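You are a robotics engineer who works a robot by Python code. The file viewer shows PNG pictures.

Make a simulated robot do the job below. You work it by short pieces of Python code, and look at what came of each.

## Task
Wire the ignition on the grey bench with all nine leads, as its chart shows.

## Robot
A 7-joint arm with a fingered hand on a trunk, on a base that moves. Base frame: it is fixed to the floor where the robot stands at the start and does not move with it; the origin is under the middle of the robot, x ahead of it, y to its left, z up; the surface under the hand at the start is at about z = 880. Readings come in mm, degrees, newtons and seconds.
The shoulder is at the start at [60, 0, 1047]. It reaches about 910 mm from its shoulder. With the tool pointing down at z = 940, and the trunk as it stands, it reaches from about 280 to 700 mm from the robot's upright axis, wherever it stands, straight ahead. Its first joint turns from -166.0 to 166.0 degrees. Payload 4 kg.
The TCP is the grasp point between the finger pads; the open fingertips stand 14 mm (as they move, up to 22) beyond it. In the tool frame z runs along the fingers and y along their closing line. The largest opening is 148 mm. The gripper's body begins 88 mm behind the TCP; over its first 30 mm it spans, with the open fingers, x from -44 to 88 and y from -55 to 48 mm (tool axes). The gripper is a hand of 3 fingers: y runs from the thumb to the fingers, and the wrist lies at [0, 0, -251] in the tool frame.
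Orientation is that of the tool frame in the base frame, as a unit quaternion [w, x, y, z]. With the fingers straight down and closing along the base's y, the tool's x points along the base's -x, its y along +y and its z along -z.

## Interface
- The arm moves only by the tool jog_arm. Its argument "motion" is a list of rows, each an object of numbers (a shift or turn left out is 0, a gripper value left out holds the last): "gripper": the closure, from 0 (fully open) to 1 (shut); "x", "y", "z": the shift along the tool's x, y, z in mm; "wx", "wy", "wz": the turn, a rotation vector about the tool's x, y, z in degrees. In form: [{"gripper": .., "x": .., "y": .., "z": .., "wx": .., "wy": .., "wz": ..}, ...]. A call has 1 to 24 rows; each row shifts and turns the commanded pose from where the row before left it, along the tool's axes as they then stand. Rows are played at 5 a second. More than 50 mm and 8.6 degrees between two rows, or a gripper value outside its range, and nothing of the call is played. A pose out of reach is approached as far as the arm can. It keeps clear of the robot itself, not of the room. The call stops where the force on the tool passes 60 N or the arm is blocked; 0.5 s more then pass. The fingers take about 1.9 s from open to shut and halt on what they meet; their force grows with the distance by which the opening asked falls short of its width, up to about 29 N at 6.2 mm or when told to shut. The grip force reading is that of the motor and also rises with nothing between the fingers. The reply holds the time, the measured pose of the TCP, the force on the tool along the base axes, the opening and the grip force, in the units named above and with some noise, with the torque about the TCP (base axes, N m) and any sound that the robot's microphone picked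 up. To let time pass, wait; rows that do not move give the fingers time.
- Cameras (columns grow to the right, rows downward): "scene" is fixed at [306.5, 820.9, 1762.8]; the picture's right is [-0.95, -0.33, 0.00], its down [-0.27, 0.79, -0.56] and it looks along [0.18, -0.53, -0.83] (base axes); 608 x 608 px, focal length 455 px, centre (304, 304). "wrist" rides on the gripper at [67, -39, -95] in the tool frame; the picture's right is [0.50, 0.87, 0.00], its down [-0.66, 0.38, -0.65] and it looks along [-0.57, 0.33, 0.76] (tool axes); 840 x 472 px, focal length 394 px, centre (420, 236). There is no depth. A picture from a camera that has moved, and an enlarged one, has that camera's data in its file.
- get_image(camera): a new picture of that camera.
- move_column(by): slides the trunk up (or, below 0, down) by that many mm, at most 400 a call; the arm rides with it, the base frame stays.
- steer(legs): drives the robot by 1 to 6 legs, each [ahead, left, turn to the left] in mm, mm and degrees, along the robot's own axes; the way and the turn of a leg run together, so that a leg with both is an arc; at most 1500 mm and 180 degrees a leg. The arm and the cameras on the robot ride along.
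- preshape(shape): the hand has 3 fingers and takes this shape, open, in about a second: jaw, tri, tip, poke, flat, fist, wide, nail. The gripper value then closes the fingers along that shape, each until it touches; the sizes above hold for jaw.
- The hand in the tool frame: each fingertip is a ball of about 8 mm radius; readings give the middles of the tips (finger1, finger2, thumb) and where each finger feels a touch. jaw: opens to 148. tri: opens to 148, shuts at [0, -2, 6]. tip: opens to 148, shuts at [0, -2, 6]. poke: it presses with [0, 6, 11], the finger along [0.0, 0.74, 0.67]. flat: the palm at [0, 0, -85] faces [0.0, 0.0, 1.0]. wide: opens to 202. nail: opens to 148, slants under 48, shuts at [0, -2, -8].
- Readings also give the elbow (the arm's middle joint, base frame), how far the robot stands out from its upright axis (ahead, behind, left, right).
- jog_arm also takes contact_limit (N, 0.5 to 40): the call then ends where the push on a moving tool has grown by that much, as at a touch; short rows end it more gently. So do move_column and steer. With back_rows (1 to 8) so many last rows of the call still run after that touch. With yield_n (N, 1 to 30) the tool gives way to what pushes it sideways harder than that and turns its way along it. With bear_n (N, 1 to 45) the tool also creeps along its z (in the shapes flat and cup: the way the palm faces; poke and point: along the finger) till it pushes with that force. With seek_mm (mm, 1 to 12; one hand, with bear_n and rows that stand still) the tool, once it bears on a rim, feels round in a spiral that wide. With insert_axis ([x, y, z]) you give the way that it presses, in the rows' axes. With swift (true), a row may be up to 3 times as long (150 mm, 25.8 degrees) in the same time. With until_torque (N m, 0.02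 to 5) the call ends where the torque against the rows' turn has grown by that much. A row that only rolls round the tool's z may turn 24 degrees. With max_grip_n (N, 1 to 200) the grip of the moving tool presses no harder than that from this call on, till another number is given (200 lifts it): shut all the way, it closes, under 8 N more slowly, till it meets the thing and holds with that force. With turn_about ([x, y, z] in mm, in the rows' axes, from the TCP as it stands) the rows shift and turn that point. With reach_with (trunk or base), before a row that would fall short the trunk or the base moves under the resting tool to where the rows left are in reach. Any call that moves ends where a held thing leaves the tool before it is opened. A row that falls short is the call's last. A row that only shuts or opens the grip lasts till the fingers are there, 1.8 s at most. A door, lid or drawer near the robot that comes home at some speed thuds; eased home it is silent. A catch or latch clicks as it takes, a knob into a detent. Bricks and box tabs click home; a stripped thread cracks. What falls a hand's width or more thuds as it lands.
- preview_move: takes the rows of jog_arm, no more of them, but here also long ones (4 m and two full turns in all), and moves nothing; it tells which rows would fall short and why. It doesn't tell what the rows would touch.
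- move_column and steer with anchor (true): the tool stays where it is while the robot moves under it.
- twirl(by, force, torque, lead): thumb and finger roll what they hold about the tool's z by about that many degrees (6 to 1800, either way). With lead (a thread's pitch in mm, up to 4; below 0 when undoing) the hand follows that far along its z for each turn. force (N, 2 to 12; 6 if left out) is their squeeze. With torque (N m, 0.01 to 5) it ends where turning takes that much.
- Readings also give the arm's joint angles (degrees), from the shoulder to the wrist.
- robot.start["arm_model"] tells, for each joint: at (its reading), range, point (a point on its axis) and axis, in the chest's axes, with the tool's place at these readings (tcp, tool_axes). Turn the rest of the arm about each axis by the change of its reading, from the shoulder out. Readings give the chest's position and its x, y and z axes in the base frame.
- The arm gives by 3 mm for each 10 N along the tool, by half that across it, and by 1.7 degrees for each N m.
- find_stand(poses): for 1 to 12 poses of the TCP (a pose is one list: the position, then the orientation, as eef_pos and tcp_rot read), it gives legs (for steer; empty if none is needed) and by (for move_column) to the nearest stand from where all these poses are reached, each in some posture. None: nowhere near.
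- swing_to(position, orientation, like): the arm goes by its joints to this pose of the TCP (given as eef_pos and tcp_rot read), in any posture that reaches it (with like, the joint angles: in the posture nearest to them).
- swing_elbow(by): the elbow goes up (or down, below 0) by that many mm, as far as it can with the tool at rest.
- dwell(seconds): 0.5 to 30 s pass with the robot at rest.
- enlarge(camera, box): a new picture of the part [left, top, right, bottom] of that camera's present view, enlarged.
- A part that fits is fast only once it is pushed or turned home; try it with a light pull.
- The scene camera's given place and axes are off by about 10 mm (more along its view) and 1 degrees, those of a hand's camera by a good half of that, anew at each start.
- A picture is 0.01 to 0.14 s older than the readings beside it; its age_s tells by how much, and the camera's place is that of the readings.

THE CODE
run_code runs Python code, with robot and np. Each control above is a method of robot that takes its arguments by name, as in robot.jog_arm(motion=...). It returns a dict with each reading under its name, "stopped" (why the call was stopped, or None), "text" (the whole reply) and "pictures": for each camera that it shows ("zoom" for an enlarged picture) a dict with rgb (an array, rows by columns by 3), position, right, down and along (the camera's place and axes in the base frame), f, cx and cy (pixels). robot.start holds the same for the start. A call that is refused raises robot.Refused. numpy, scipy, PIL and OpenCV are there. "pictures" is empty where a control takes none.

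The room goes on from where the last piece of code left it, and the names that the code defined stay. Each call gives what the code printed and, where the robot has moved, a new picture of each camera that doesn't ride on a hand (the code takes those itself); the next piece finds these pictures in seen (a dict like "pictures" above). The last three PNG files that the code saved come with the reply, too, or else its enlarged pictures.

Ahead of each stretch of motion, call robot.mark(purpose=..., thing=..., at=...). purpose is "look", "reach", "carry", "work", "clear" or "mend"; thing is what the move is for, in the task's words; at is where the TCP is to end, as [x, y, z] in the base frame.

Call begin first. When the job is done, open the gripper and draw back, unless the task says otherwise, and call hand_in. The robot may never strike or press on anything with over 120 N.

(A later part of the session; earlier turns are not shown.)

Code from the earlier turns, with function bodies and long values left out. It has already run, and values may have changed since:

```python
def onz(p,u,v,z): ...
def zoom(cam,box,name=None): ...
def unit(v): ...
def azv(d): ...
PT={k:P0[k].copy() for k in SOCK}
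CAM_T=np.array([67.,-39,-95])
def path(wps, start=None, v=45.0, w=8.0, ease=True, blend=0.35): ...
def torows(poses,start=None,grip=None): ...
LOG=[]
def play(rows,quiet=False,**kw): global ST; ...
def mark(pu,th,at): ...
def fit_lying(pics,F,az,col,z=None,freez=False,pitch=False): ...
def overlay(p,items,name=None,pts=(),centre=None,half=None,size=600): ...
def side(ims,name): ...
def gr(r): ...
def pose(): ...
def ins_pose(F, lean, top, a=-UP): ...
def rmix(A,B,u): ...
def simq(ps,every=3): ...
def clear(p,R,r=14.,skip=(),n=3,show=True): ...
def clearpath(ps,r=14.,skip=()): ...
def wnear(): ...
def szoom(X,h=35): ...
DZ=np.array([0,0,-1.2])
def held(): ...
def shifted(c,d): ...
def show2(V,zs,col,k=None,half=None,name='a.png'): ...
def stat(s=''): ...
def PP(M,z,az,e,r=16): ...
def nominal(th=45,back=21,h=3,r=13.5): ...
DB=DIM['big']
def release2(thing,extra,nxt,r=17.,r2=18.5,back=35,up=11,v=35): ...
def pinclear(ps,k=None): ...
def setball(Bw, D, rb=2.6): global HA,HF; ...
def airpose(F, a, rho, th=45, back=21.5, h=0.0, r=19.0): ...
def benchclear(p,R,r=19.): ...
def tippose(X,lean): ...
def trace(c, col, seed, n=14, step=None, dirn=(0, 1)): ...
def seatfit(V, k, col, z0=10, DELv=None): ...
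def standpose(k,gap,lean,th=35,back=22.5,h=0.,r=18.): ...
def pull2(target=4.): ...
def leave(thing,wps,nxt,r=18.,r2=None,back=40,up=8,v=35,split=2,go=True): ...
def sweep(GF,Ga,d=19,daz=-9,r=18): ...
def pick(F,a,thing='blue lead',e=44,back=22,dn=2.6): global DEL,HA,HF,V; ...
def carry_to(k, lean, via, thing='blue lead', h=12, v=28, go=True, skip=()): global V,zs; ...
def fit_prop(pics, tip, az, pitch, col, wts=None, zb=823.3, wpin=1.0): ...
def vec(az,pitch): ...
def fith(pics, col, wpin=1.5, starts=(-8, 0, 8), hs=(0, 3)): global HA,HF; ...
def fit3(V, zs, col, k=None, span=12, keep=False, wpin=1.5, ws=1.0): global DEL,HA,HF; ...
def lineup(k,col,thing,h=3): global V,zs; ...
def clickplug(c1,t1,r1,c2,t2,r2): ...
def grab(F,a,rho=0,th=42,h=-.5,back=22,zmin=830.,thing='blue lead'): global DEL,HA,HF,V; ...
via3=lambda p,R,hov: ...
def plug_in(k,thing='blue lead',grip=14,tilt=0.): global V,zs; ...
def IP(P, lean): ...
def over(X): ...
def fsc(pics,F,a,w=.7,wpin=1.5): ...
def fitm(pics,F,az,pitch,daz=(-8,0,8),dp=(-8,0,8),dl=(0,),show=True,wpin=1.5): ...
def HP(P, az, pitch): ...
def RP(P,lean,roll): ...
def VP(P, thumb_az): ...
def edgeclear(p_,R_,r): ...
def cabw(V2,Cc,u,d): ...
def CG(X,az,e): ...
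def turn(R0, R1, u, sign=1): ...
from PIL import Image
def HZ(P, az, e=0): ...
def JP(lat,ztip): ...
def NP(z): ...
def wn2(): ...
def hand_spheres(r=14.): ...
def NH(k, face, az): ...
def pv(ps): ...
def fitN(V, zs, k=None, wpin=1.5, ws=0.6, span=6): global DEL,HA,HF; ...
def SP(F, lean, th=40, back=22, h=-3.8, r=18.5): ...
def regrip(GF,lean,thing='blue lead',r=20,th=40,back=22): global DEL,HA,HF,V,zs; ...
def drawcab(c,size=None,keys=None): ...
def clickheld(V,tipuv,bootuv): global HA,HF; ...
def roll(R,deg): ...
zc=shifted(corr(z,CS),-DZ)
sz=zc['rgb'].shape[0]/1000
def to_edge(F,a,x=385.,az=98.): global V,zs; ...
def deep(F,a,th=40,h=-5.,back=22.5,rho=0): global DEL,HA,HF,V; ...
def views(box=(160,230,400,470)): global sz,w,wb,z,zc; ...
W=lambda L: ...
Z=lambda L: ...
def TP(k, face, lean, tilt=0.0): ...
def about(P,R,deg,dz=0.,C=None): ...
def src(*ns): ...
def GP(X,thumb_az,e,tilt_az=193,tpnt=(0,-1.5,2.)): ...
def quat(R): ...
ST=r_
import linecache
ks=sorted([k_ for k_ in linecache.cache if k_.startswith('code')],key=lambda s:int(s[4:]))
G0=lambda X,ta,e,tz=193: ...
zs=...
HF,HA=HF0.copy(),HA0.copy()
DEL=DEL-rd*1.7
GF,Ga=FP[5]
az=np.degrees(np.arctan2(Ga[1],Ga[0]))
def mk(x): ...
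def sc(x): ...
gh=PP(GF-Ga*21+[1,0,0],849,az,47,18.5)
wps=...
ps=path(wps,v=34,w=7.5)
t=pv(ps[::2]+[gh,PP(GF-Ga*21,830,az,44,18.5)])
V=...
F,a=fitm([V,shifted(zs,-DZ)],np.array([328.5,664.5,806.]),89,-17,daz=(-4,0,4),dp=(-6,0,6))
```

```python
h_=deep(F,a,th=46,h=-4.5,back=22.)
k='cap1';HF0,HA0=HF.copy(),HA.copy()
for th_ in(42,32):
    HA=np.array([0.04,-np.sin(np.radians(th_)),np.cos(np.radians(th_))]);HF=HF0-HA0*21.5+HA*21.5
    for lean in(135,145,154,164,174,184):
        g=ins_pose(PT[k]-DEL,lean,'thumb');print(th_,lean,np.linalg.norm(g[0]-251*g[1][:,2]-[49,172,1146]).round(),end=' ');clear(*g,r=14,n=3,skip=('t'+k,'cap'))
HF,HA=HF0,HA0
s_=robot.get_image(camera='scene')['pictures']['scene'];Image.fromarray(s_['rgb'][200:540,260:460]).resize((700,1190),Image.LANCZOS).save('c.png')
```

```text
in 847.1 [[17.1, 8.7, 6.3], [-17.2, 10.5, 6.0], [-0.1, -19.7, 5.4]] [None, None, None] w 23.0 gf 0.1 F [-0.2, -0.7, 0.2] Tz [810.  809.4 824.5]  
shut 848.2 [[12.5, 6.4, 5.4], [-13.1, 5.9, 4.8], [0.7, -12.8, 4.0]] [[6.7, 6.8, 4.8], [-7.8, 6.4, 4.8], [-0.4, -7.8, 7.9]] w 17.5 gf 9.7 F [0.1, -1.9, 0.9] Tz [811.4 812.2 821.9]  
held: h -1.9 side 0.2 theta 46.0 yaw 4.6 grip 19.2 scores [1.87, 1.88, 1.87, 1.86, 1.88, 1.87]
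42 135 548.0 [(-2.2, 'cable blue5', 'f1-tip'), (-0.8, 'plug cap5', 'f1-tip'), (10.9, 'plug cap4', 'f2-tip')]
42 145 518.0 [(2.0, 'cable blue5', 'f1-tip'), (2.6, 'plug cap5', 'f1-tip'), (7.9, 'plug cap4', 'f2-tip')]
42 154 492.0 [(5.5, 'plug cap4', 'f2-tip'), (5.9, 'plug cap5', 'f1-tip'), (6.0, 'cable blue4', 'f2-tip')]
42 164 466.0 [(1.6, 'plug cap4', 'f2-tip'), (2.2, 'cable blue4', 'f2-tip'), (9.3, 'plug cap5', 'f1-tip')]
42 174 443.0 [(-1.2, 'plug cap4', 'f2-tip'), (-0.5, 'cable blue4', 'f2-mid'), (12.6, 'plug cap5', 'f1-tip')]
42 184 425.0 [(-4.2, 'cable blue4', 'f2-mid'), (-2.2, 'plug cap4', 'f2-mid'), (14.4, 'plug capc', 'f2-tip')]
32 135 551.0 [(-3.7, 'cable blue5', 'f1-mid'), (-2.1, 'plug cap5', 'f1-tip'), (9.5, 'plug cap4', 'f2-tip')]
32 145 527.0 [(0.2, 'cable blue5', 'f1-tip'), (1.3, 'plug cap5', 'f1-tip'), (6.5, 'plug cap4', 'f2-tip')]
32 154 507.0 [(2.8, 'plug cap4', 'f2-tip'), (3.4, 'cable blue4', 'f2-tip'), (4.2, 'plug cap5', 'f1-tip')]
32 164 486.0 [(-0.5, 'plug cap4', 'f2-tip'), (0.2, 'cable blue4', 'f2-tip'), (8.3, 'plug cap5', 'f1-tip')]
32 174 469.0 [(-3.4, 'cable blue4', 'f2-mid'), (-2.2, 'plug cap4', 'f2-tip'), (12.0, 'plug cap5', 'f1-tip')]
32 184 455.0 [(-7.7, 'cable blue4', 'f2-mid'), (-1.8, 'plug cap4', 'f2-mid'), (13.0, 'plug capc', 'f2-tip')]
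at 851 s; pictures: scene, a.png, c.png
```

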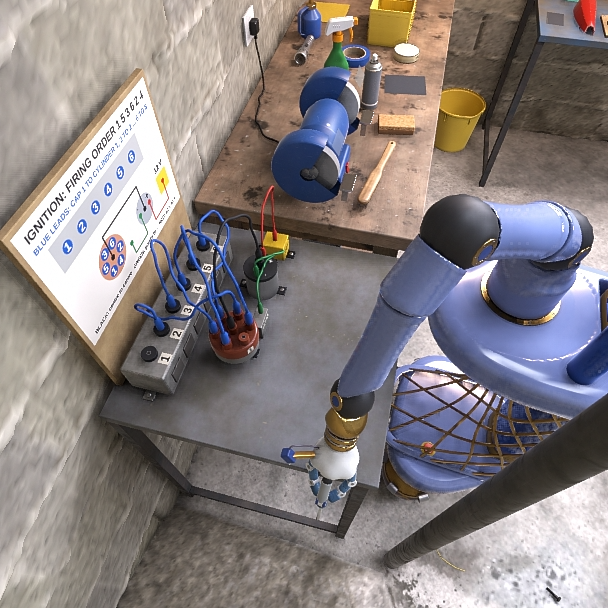

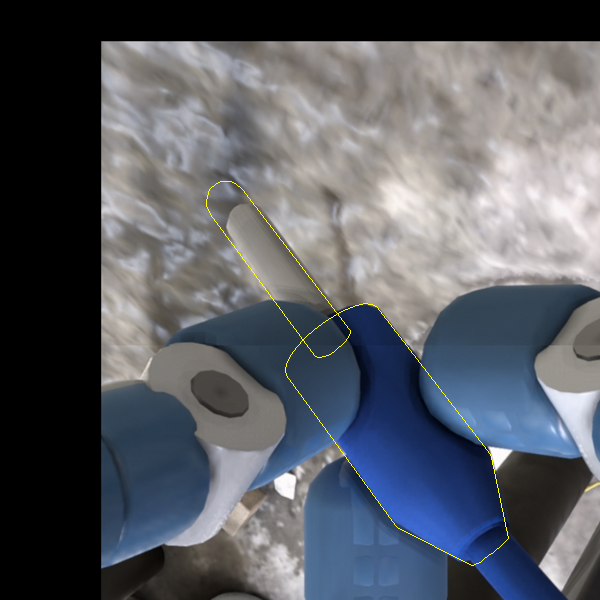

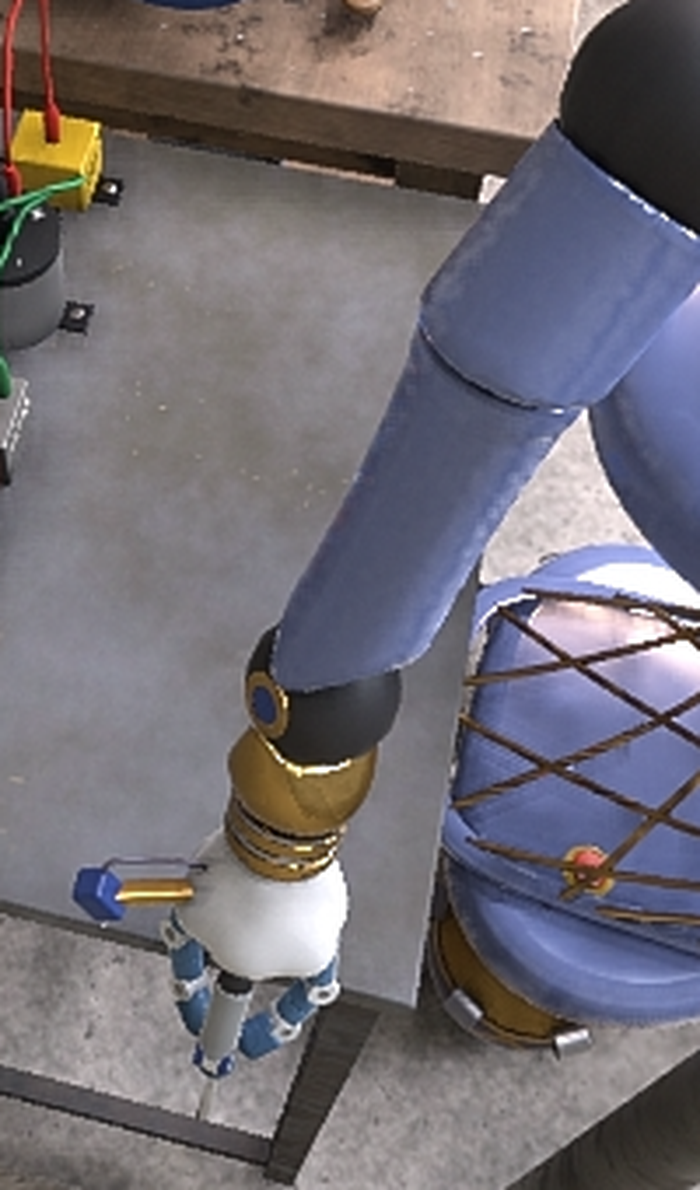

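```python
p,R=pose();lean=153;hov=ins_pose(PT[k]+[0,0,42]-DEL,lean,'thumb')
wps=[(p+[0,4,45],R),(np.array([400,608,940.]),rmix(R,hov[1],.33)),(np.array([490,520,1008.]),rmix(R,hov[1],.8)),(hov[0]+azv(lean)*44+[0,0,14],hov[1])]
ps=path(wps,v=30,w=7);clearpath(ps,14);pinclear(ps);simq(ps,4);t=pv(ps+[hov,ins_pose(PT[k]-DEL,lean,'thumb')]);print(t)
if 'every row' in t:
    mark('carry','blue lead (to cap tower 1)',hov[0]);play(torows(ps),quiet=True);stat('near');print(ST['joint angles'])
    V=wnear();views();fith([V],'blue',starts=(-8,0,8,14),hs=(-3,-1));show2(V,None,'blue')
```

```text
clearance [238, 244, 236, 223, 213, 206, 200, 195, 184, 175, 165, 151, 138, 121, 99, 75, 61, 56]
[(55.5, 'cable blue5', 'f1-tip'), (58.8, 'cable blue4', 'f2-tip'), (63.6, 'plug cap5', 'f1-tip')]
pin clearance [325, 324, 310, 293, 276, 259, 241, 224, 207, 190, 174, 159, 144, 123, 97, 66, 47, 40]
[326.4 647.8 833.7] [-49.  51.   4. 106.  89.  13.  58.] 0.0 elbow [ 231.7  388.6 1334. ] wrist [ 320.9  527.6 1053.9] cam [392.8 633.5 935.7]
[370.3 625.1 909.5] [-71.  46. -27.  97.  48.  34.  93.] 0.0 elbow [ 149.6  416.4 1360.4] wrist [ 354.   557.9 1150.8] cam [ 421.5  648.8 1018.4]
[425.9 582.7 959.6] [-78.  48. -40.  87.  26.  48.  93.] 0.0 elbow [ 128.4  430.9 1352.2] wrist [ 374.   585.4 1205.1] cam [ 444.   651.  1059.7]
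[477.2 532.5 998.3] [-82.  50. -48.  86.  10.  49.  84.] 0.0 elbow [ 112.6  440.3 1345.5] wrist [ 373.3  588.8 1219.7] cam [ 454.9  628.6 1071.1]
[ 526.2  450.9 1000.9] [-87.  53. -56.  99.  -4.  32.  75.] 0.0 elbow [  95.7  451.  1335.1] wrist [ 369.5  532.1 1179.4] cam [ 467.6  552.4 1036.9]
[ 530.2  443.2 1000.1] [-87.  53. -57. 101.  -5.  30.  75.] 0.0 elbow [  94.6  452.7 1332.7] wrist [ 369.3  525.2 1174.5] cam [ 469.   544.3 1032.9]
every row is in reach
near 854.5 [[12.5, 6.4, 5.4], [-13.1, 5.9, 4.8], [-0.2, -11.4, 3.8]] [[7.7, 7.3, 4.9], [-8.3, 5.7, 5.2], [0.9, -5.6, 6.6]] w 16.3 gf 9.0 F [-0.7, -0.4, -0.5] Tz [1000.4 1002.5  989.8]  
[-85.3, 51.7, -53.7, 100.3, -9.9, 30.5, 78.4]
held: h -2.8 side 0.1 theta 31.9 yaw 5.1 grip 20.3 scores [1.25, 1.23, 1.19, 1.84, 1.83, 1.83, 1.84, 1.83]
at 855 s; pictures: scene, b.png, c.png, a.png
```

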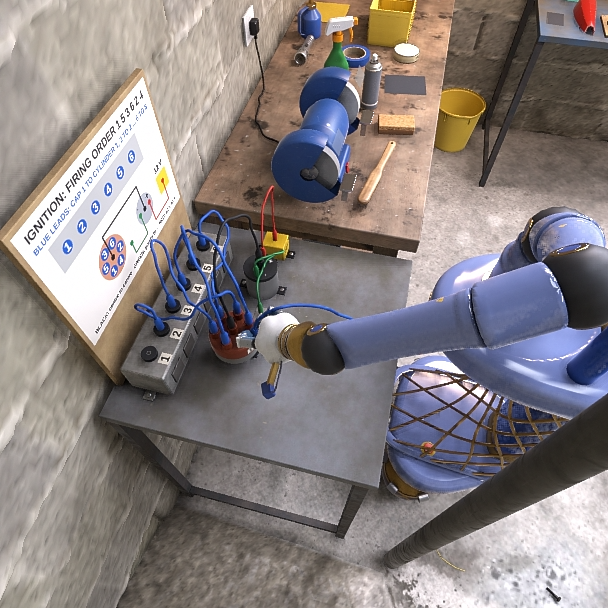

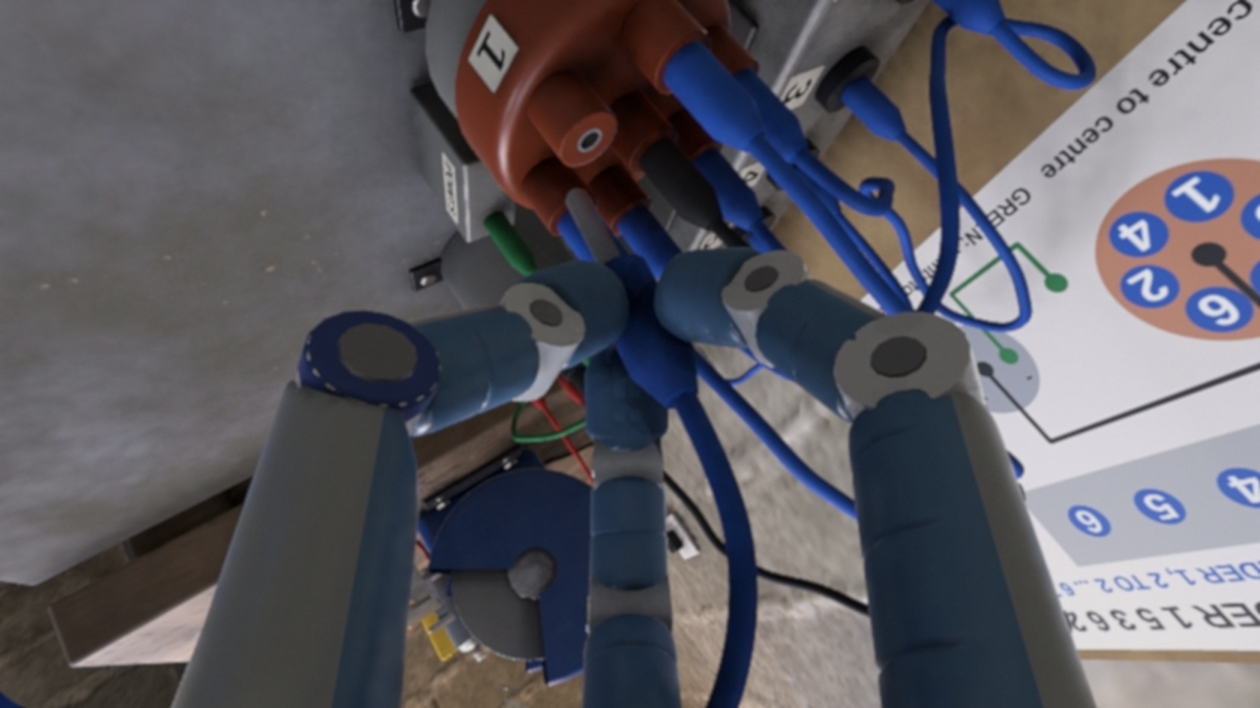

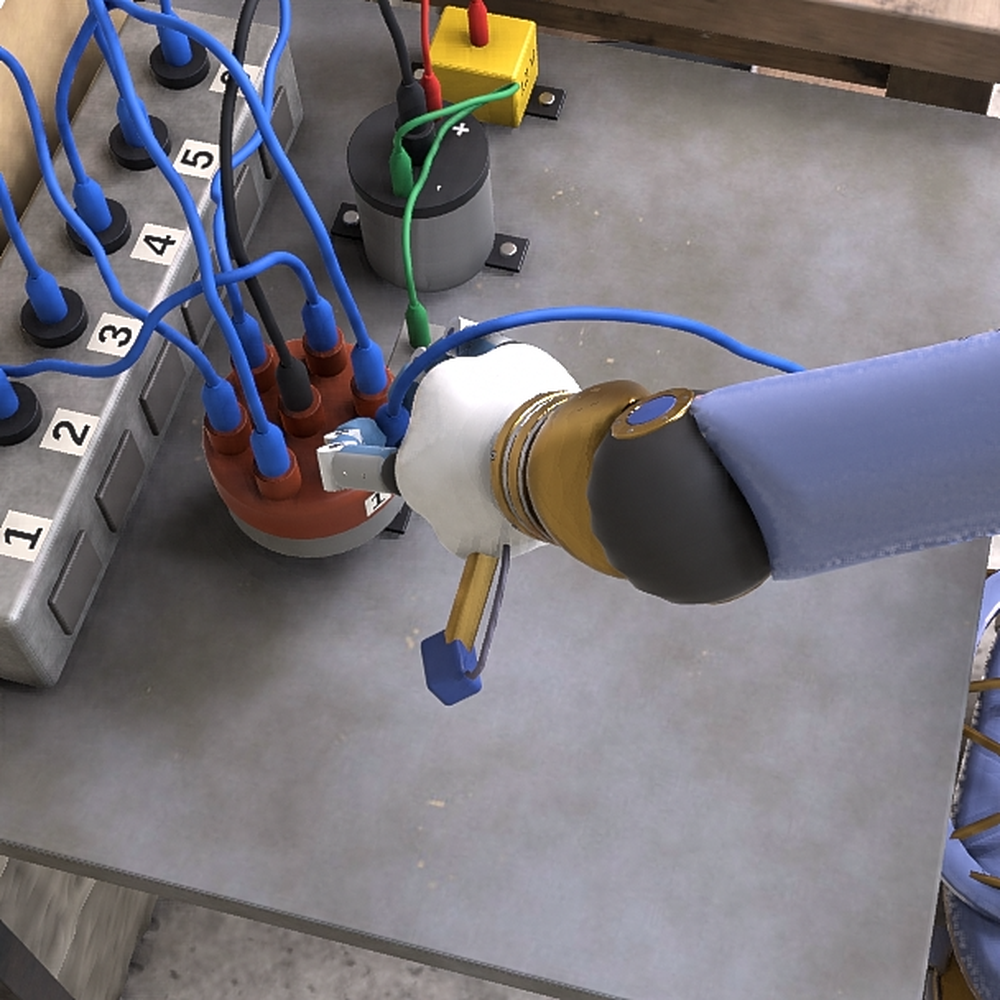

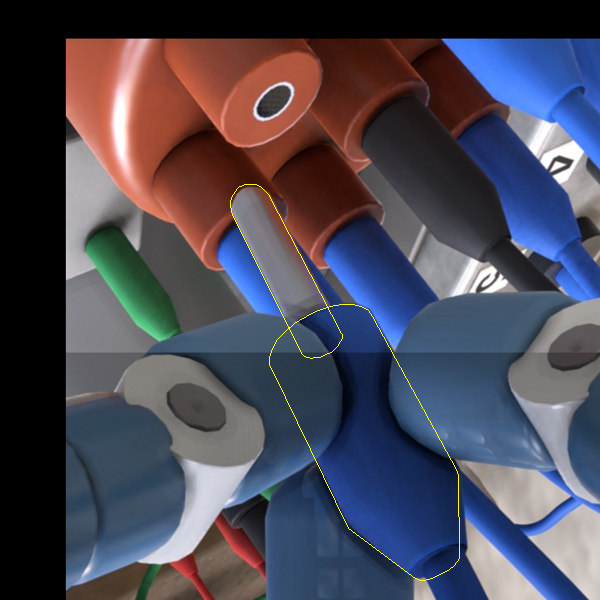

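```python
HF0,HA0=HF.copy(),HA.copy();fit3(V,None,'blue',None,span=6);Image.fromarray(V['rgb']).save('b.png')
for lean in(146,149,152,155):
    for tilt in(0,3):
        g=TP(k,0,lean,tilt);print(lean,tilt,end=' ');clear(*g,r=14,n=4,skip=('t'+k,'cap'))
```

```text
fit: change [0.1, -0.1, -0.0, -0.1, 0.1, 0.1] scores [2.3299999237060547] [2.32, 1.84, 2.32, 1.43, 2.33] theta 31.7 grip 19.6 off [0.3, -2.3, -1.5] DEL [ 0.  -0.1 -1.2] | tip [547.1 437.1 951.4] tilt [13.1, -5.0]
146 0 [(1.1, 'cable blue5', 'f1-tip'), (1.3, 'plug cap5', 'f1-tip'), (3.3, 'plug cap4', 'f2-tip'), (3.9, 'cable blue4', 'f2-tip')]
146 3 [(3.6, 'plug cap5', 'f1-tip'), (4.3, 'cable blue5', 'f1-tip'), (6.7, 'plug cap4', 'f2-tip'), (7.3, 'cable blue4', 'f2-tip')]
149 0 [(2.2, 'plug cap4', 'f2-tip'), (2.3, 'plug cap5', 'f1-tip'), (2.5, 'cable blue5', 'f1-tip'), (2.9, 'cable blue4', 'f2-tip')]
149 3 [(4.8, 'plug cap5', 'f1-tip'), (5.6, 'plug cap4', 'f2-tip'), (5.7, 'cable blue5', 'f1-tip'), (6.2, 'cable blue4', 'f2-tip')]
152 0 [(1.3, 'plug cap4', 'f2-tip'), (2.0, 'cable blue4', 'f2-tip'), (3.5, 'plug cap5', 'f1-tip'), (4.0, 'cable blue5', 'f1-tip')]
152 3 [(4.5, 'plug cap4', 'f2-tip'), (5.1, 'cable blue4', 'f2-tip'), (6.1, 'plug cap5', 'f1-tip'), (7.2, 'cable blue5', 'f1-tip')]
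155 0 [(0.4, 'plug cap4', 'f2-tip'), (1.2, 'cable blue4', 'f2-tip'), (4.6, 'plug cap5', 'f1-tip'), (5.4, 'cable blue5', 'f1-tip')]
155 3 [(3.4, 'plug cap4', 'f2-tip'), (4.1, 'cable blue4', 'f2-tip'), (7.4, 'plug cap5', 'f1-tip'), (8.7, 'cable blue5', 'f1-tip')]
at 855 s; pictures: b.png
```

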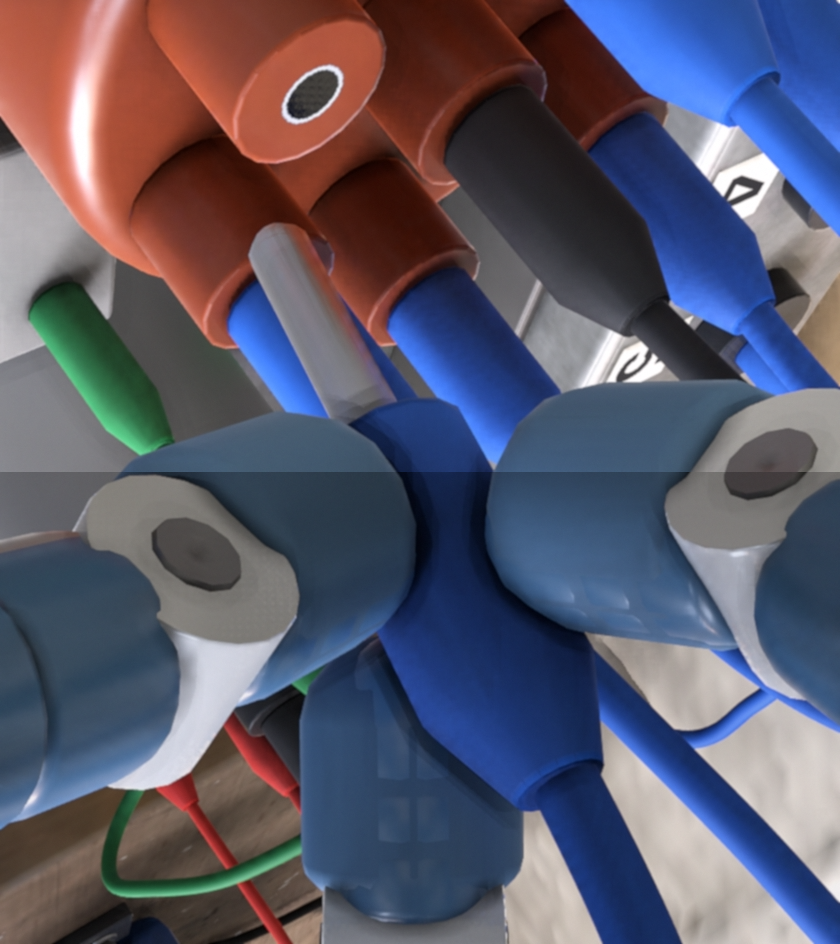

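```python
HF1,HA1=HF.copy(),HA.copy();clickheld(V,np.array([280,255.]),np.array([568,787.]));print((HF+HA*30-HF1-HA1*30).round(1));HF=(HF+HF1)/2;HA=unit(HA+HA1)
lean=150;hov=TP(k,38,lean,2);ps=path([(hov[0]+azv(lean)*14+[0,0,7],hov[1]),hov],v=13,w=4);clearpath(ps,13);pinclear(ps);t=pv(ps);print(t)
if 'every row' in t:
    mark('carry','blue lead (to cap tower 1)',hov[0]);play(torows(ps),quiet=True);stat('hover')
    V=wnear();HF0,HA0=HF.copy(),HA.copy();zs=szoom(held()[0]-[0,0,10],25);fit3(V,None,'blue',k,span=6);show2(V,zs,'blue',k);views();Image.fromarray(V['rgb']).save('b.png')
```

```text
HF [ 1.1 -5.5 21.7] HA [0.069, -0.524, 0.849] theta 31.7 yaw 4.0 grip 19.5 res [-0.0, 0.0, -0.0, 0.0, -0.0, -0.0, -0.0]
[-1.1  0.7  1.3]
clearance [51, 42, 32, 21, 13, 10]
[(10.0, 'cable blue5', 'f1-tip'), (13.0, 'cable blue4', 'f2-tip'), (24.3, 'plug cap5', 'f1-tip')]
pin clearance [28, 22, 17, 12, 8, 6]
every row is in reach
hover 856.6 [[13.1, 5.9, 5.3], [-13.1, 5.1, 5.2], [0.3, -11.3, 3.4]] [[6.9, 5.1, 5.2], [-8.2, 4.7, 4.7], [0.9, -6.2, 6.6]] w 15.6 gf 8.8 F [0.3, 0.3, 0.1] Tz [981.8 983.6 974.9]  
cap1 ring 0.92 [1.4 0.  0. ]
fit: change [-0.1, -0.4, -0.2, 3.1, -4.7, 0.1] scores [2.069999933242798] [2.06, 2.05, 1.83, 1.56, 2.05] theta 36.8 grip 19.2 off [-0.3, -1.7, -1.0] DEL [-1.2 -0.4 -1.6] | tip [-2.9  4.3  7.4] tilt [-1.0, 3.6]
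at 857 s; pictures: scene, a.png, c.png, b.png
```

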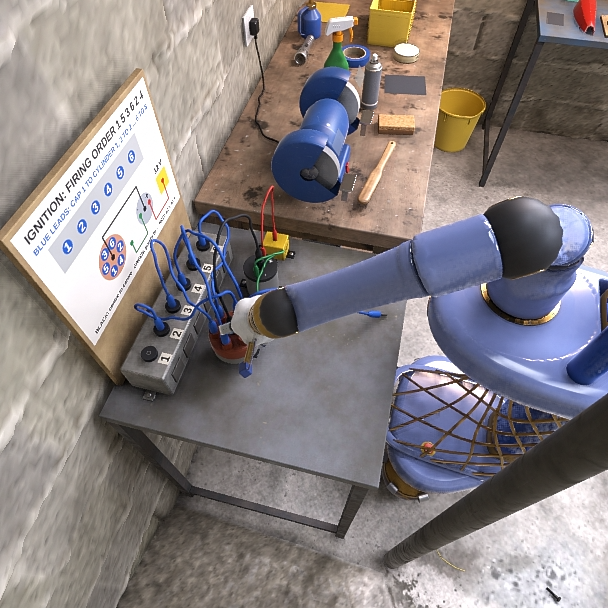

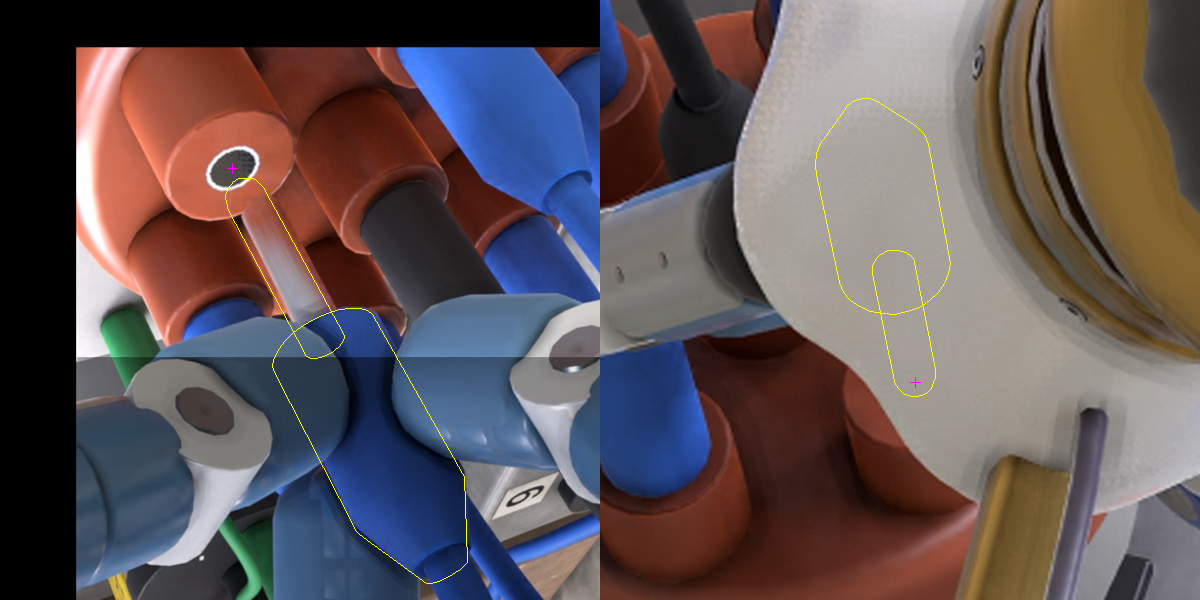

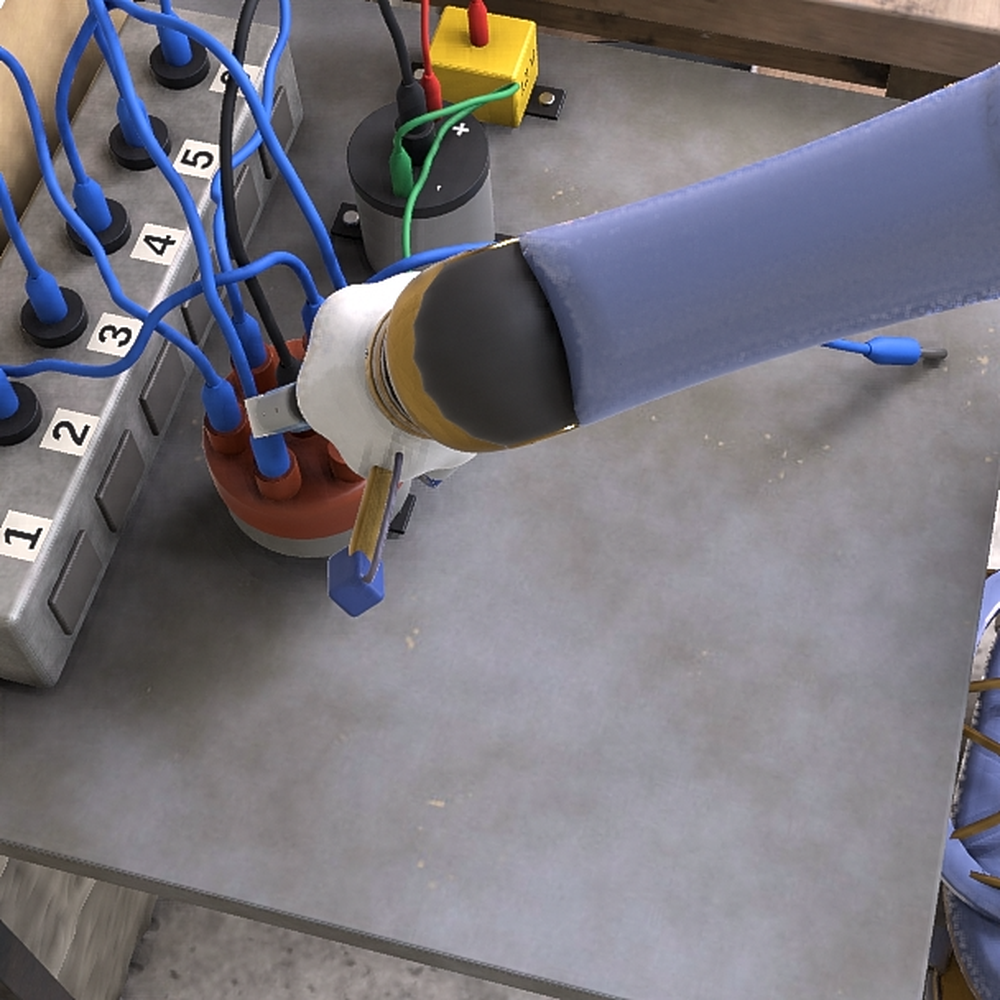

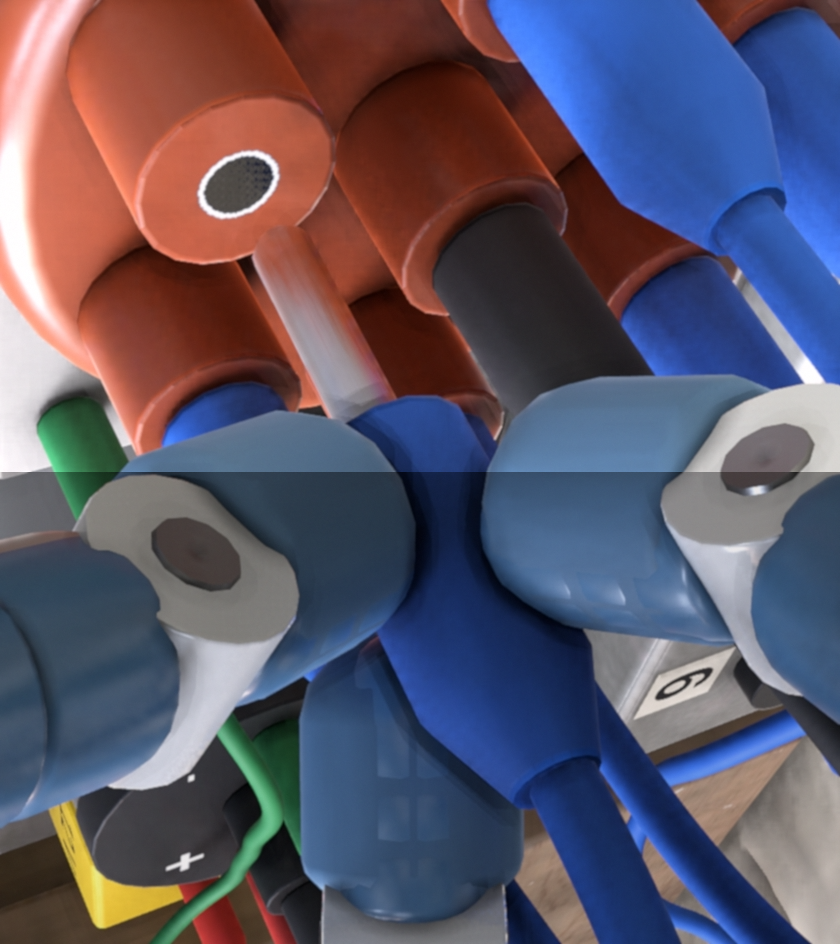

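```python
clickheld(V,np.array([284,257.]),np.array([564,784.]));print((HF+HA*30-HF0-HA0*30).round(1))
rt=unit(HF-CAM_T);d_=(HF0+HA0*30-HF-HA*30)@rt;HF=HF+rt*d_*.5
F,a=held();print(F+a*30-PT[k],np.degrees(a[:2]));show2(V,None,'blue',k)
tipP=onz(zc,944*sz,354*sz,823.5);zs=szoom(tipP+[20,15,15],25);zq=shifted(zs,-DZ);Ff,af=fit_prop([zq],tipP,222,-30,'blue');overlay(zq,[(Ff,af,DB)],'c.png',centre=Ff,half=50)
```

```text
HF [ 1.2 -5.5 21.7] HA [0.059, -0.504, 0.861] theta 30.4 yaw 3.4 grip 19.0 res [-0.0, 0.0, -0.0, 0.0, -0.0, -0.1, -0.0]
[-0.8  0.9  1.1]
[ 0.8 -0.5  7.1] [ 2.7 -2.5]
blue face [319.6 220.2 837.4] az 217.7 pitch -31.2 scores [1.79, 1.8, 1.09]
at 857 s; pictures: a.png, c.png
```

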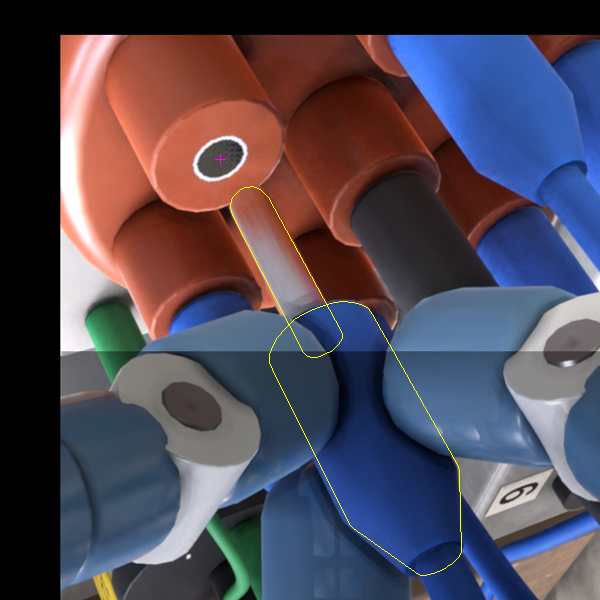

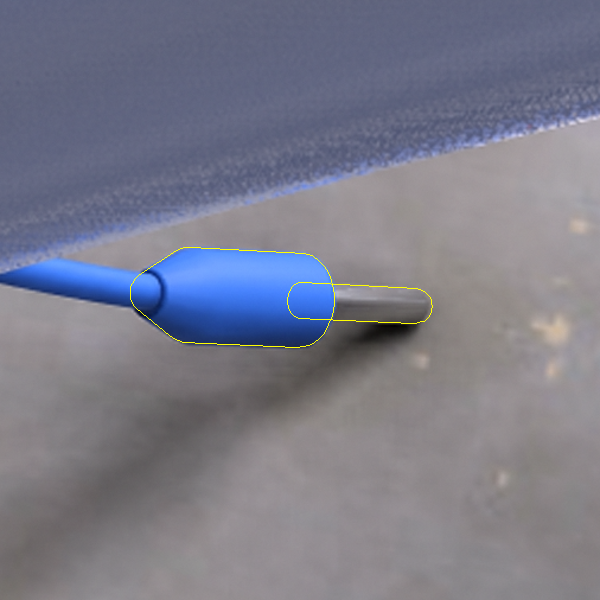

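```python
ok=plug_in('cap1',tilt=0.3);print(ok);views()
```

```text
tip from hole [ -0.9  -1.  -10.6] [1.0, -1.1, 3.0] 
  down 22.2 F [0.5, -1.1, 10.1] gf 14.2 heard: snap 
 860.6 [[12.0, 6.8, 4.8], [-13.6, 5.9, 5.1], [0.0, -9.1, 2.2]] [[6.9, 7.6, 5.2], [-8.6, 6.1, 4.7], [0.7, -4.0, 6.5]] w 15.2 gf 14.2 F [0.5, -1.1, 10.1] Tz [943.1 944.2 937.5]  heard: snap
  pull: up 2.6 F [1.7, -0.4, -4.0] [1.27, -0.94, -3.5]  
True
at 862 s; pictures: scene, a.png, b.png, c.png
```

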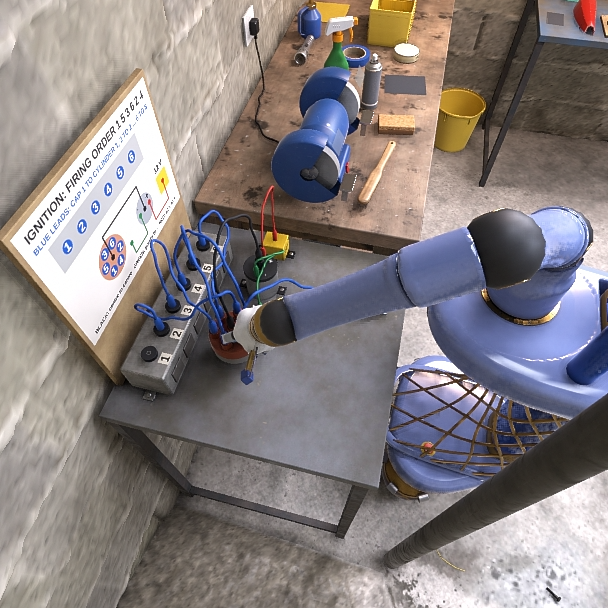

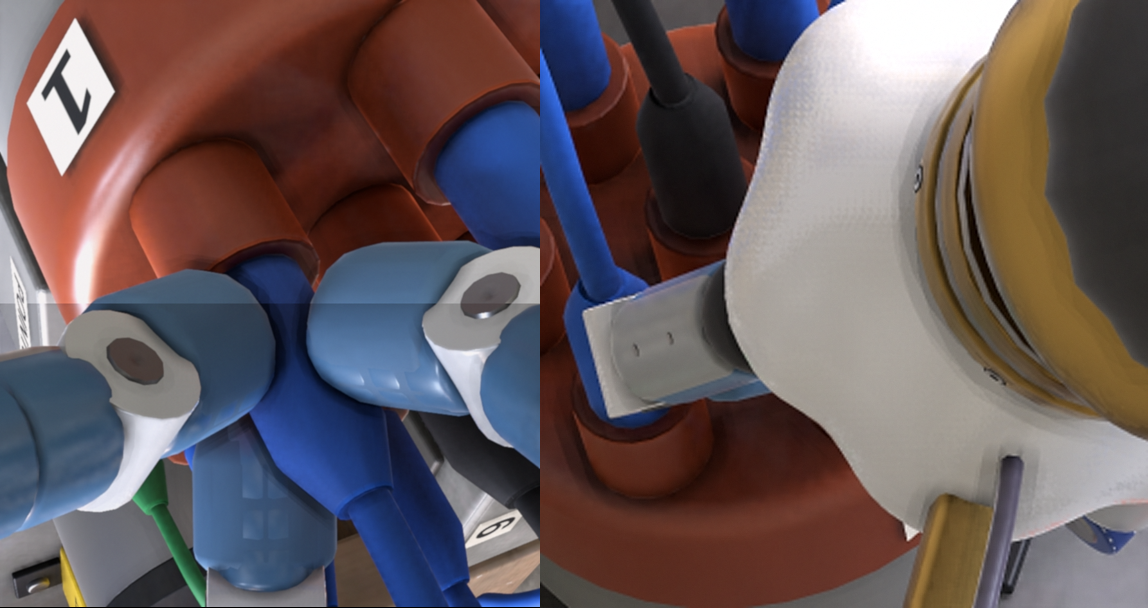

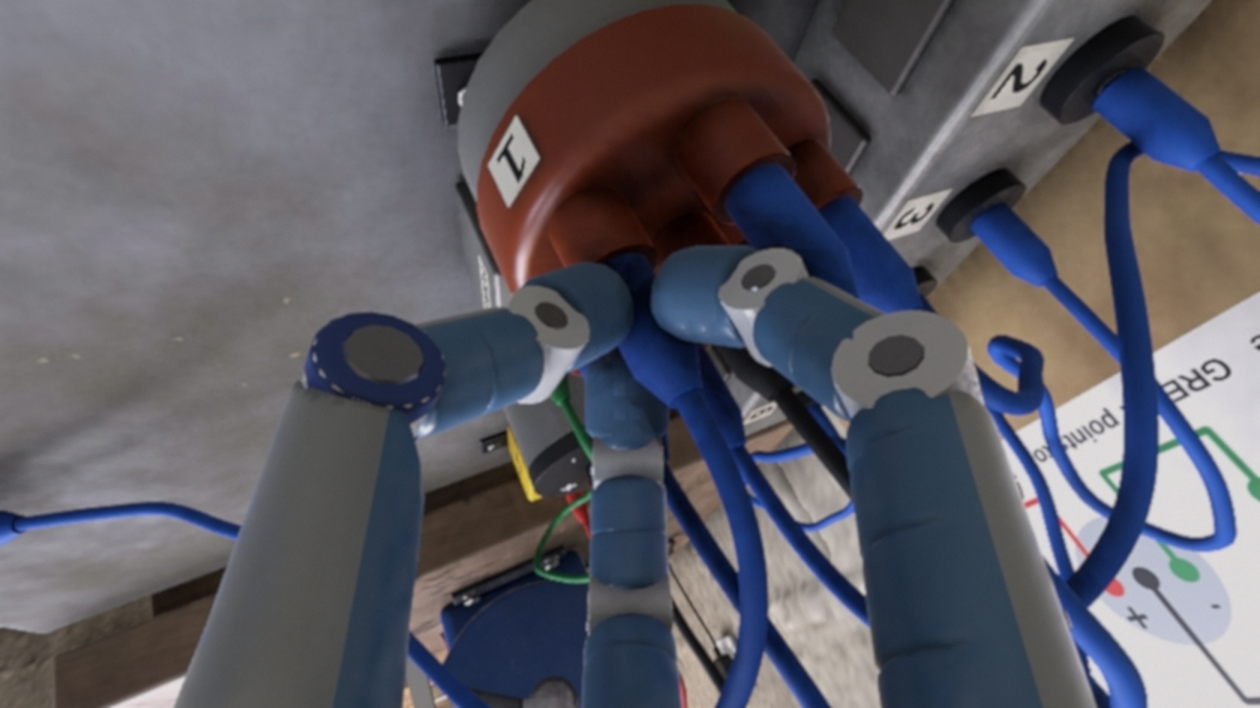

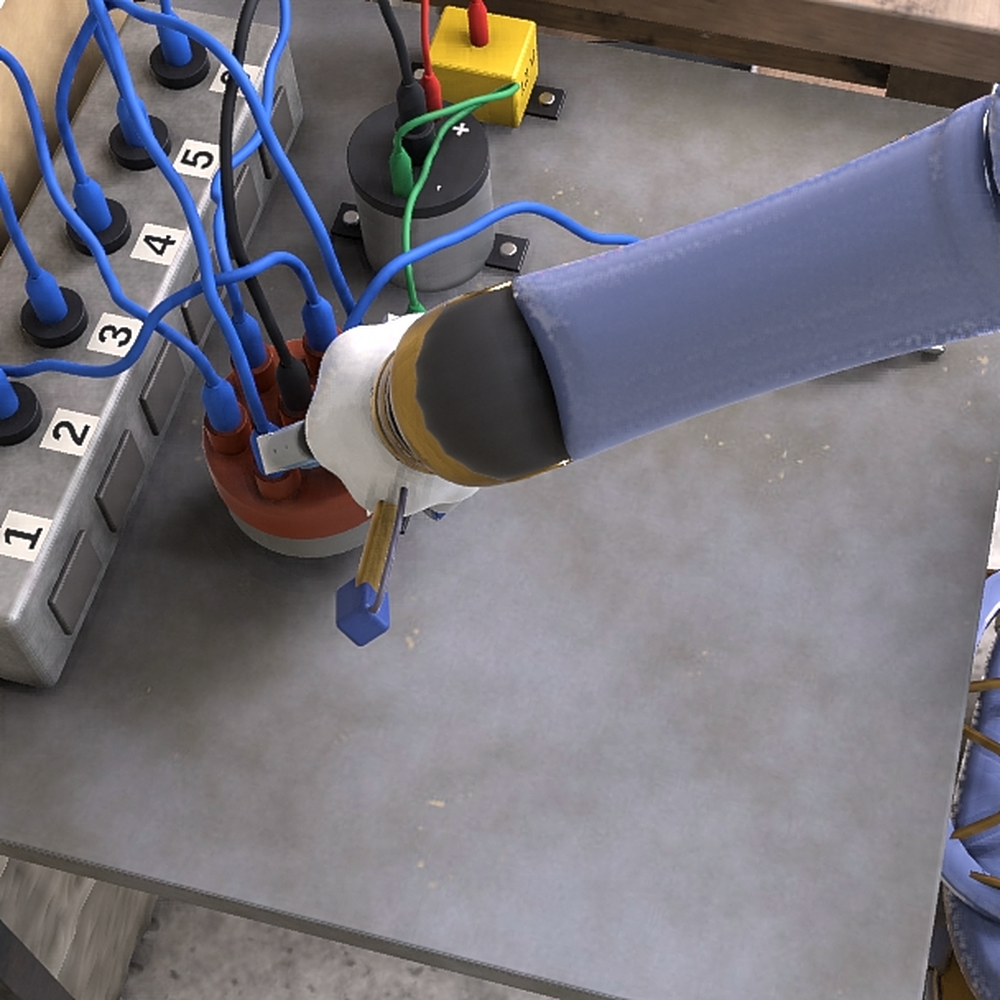

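```python
za=zoom('wrist',[680,5,840,125]);zb_=zoom('wrist',[600,90,720,200]);zc_=szoom(PT['cy2']+[0,0,10],14);zd=szoom(PT['cy3']+[0,0,10],14)
side([Image.fromarray(za['rgb']).resize((800,600)),Image.fromarray(zb_['rgb']).resize((655,600))],'a.png');side([Image.fromarray(zc_['rgb']),Image.fromarray(zd['rgb'])],'b.png');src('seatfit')
```

```text
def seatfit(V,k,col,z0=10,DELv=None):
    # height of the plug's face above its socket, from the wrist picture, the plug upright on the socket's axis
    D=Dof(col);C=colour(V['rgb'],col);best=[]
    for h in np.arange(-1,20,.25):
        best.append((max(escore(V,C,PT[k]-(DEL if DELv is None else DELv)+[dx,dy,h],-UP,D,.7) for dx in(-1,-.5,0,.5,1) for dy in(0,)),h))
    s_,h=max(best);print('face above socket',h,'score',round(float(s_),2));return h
at 862 s; pictures: a.png, b.png
```

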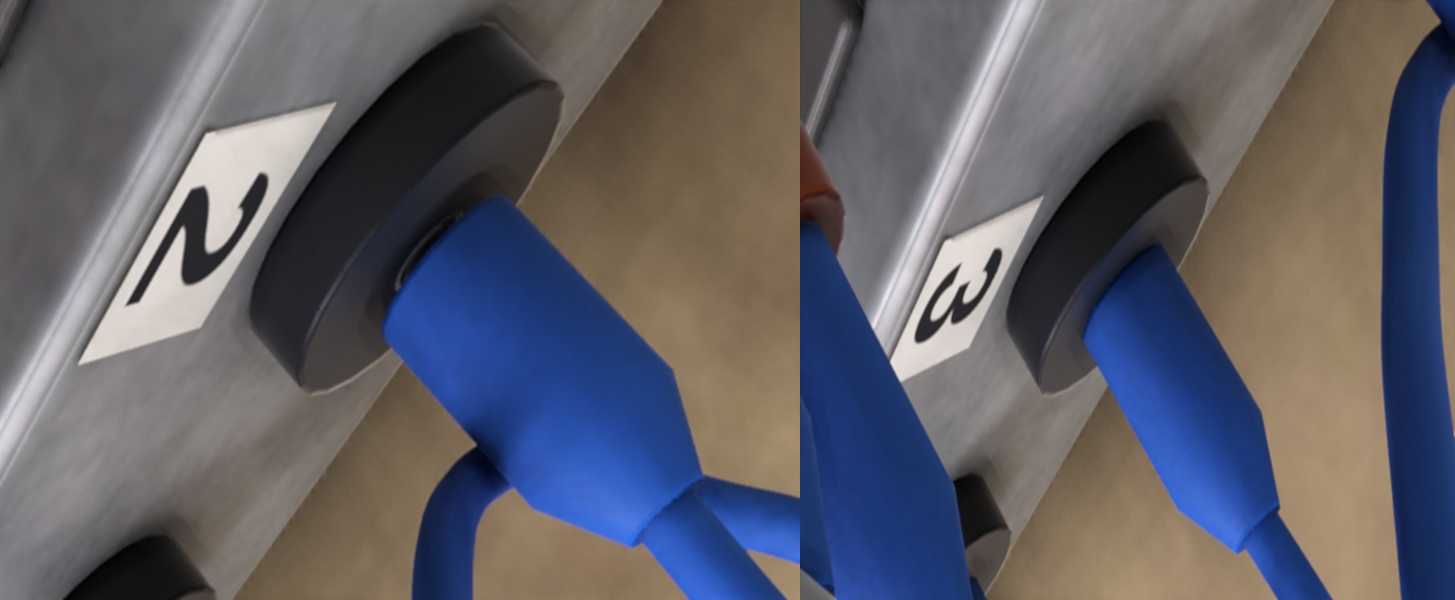

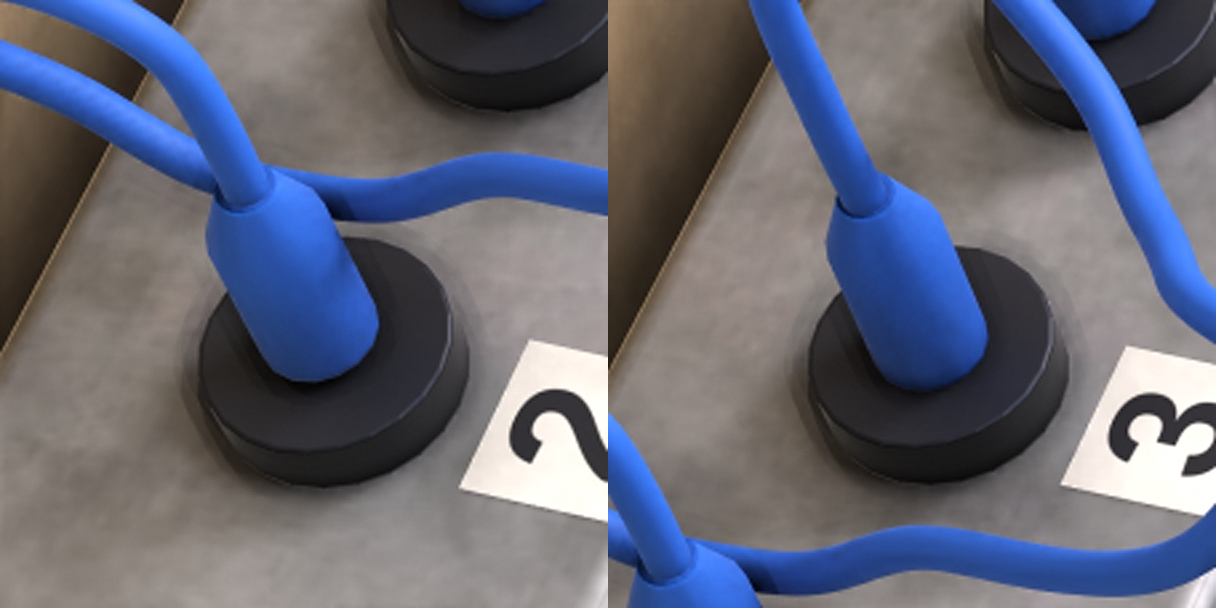

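```python
for L in LOG:
    if 678<L['clock']<706: print(L['clock'],L['eef_pos'],L['force'],L.get('mean force'),L['finger_force'],[l for l in L['text'].split('\n') if 'heard' in l],L['stopped'] or '')
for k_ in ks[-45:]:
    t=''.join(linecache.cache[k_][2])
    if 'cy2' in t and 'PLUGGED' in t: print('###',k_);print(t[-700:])
```

```text
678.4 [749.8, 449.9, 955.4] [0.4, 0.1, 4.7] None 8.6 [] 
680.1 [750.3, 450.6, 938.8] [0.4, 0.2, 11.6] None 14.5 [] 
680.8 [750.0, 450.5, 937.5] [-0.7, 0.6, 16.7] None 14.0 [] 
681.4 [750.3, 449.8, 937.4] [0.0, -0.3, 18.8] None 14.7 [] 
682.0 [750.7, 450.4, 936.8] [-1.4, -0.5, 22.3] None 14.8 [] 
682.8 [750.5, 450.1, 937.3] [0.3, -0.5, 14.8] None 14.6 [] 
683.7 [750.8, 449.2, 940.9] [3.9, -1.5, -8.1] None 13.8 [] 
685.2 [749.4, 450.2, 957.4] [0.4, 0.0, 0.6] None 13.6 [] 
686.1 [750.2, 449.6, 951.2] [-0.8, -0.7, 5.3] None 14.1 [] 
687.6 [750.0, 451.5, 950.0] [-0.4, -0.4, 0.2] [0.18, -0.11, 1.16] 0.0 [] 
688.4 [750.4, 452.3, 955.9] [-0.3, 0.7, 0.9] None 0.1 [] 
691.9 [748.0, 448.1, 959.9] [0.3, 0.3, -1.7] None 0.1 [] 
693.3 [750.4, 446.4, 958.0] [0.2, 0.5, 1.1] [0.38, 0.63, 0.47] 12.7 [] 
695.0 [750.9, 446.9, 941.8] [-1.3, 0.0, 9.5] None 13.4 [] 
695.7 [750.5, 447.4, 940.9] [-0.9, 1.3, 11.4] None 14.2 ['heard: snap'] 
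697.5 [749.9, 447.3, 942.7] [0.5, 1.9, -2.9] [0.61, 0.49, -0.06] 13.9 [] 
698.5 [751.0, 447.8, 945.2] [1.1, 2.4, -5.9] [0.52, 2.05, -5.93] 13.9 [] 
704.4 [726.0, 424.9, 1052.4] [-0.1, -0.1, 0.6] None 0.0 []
at 862 s; pictures: none, as the robot has not moved
```

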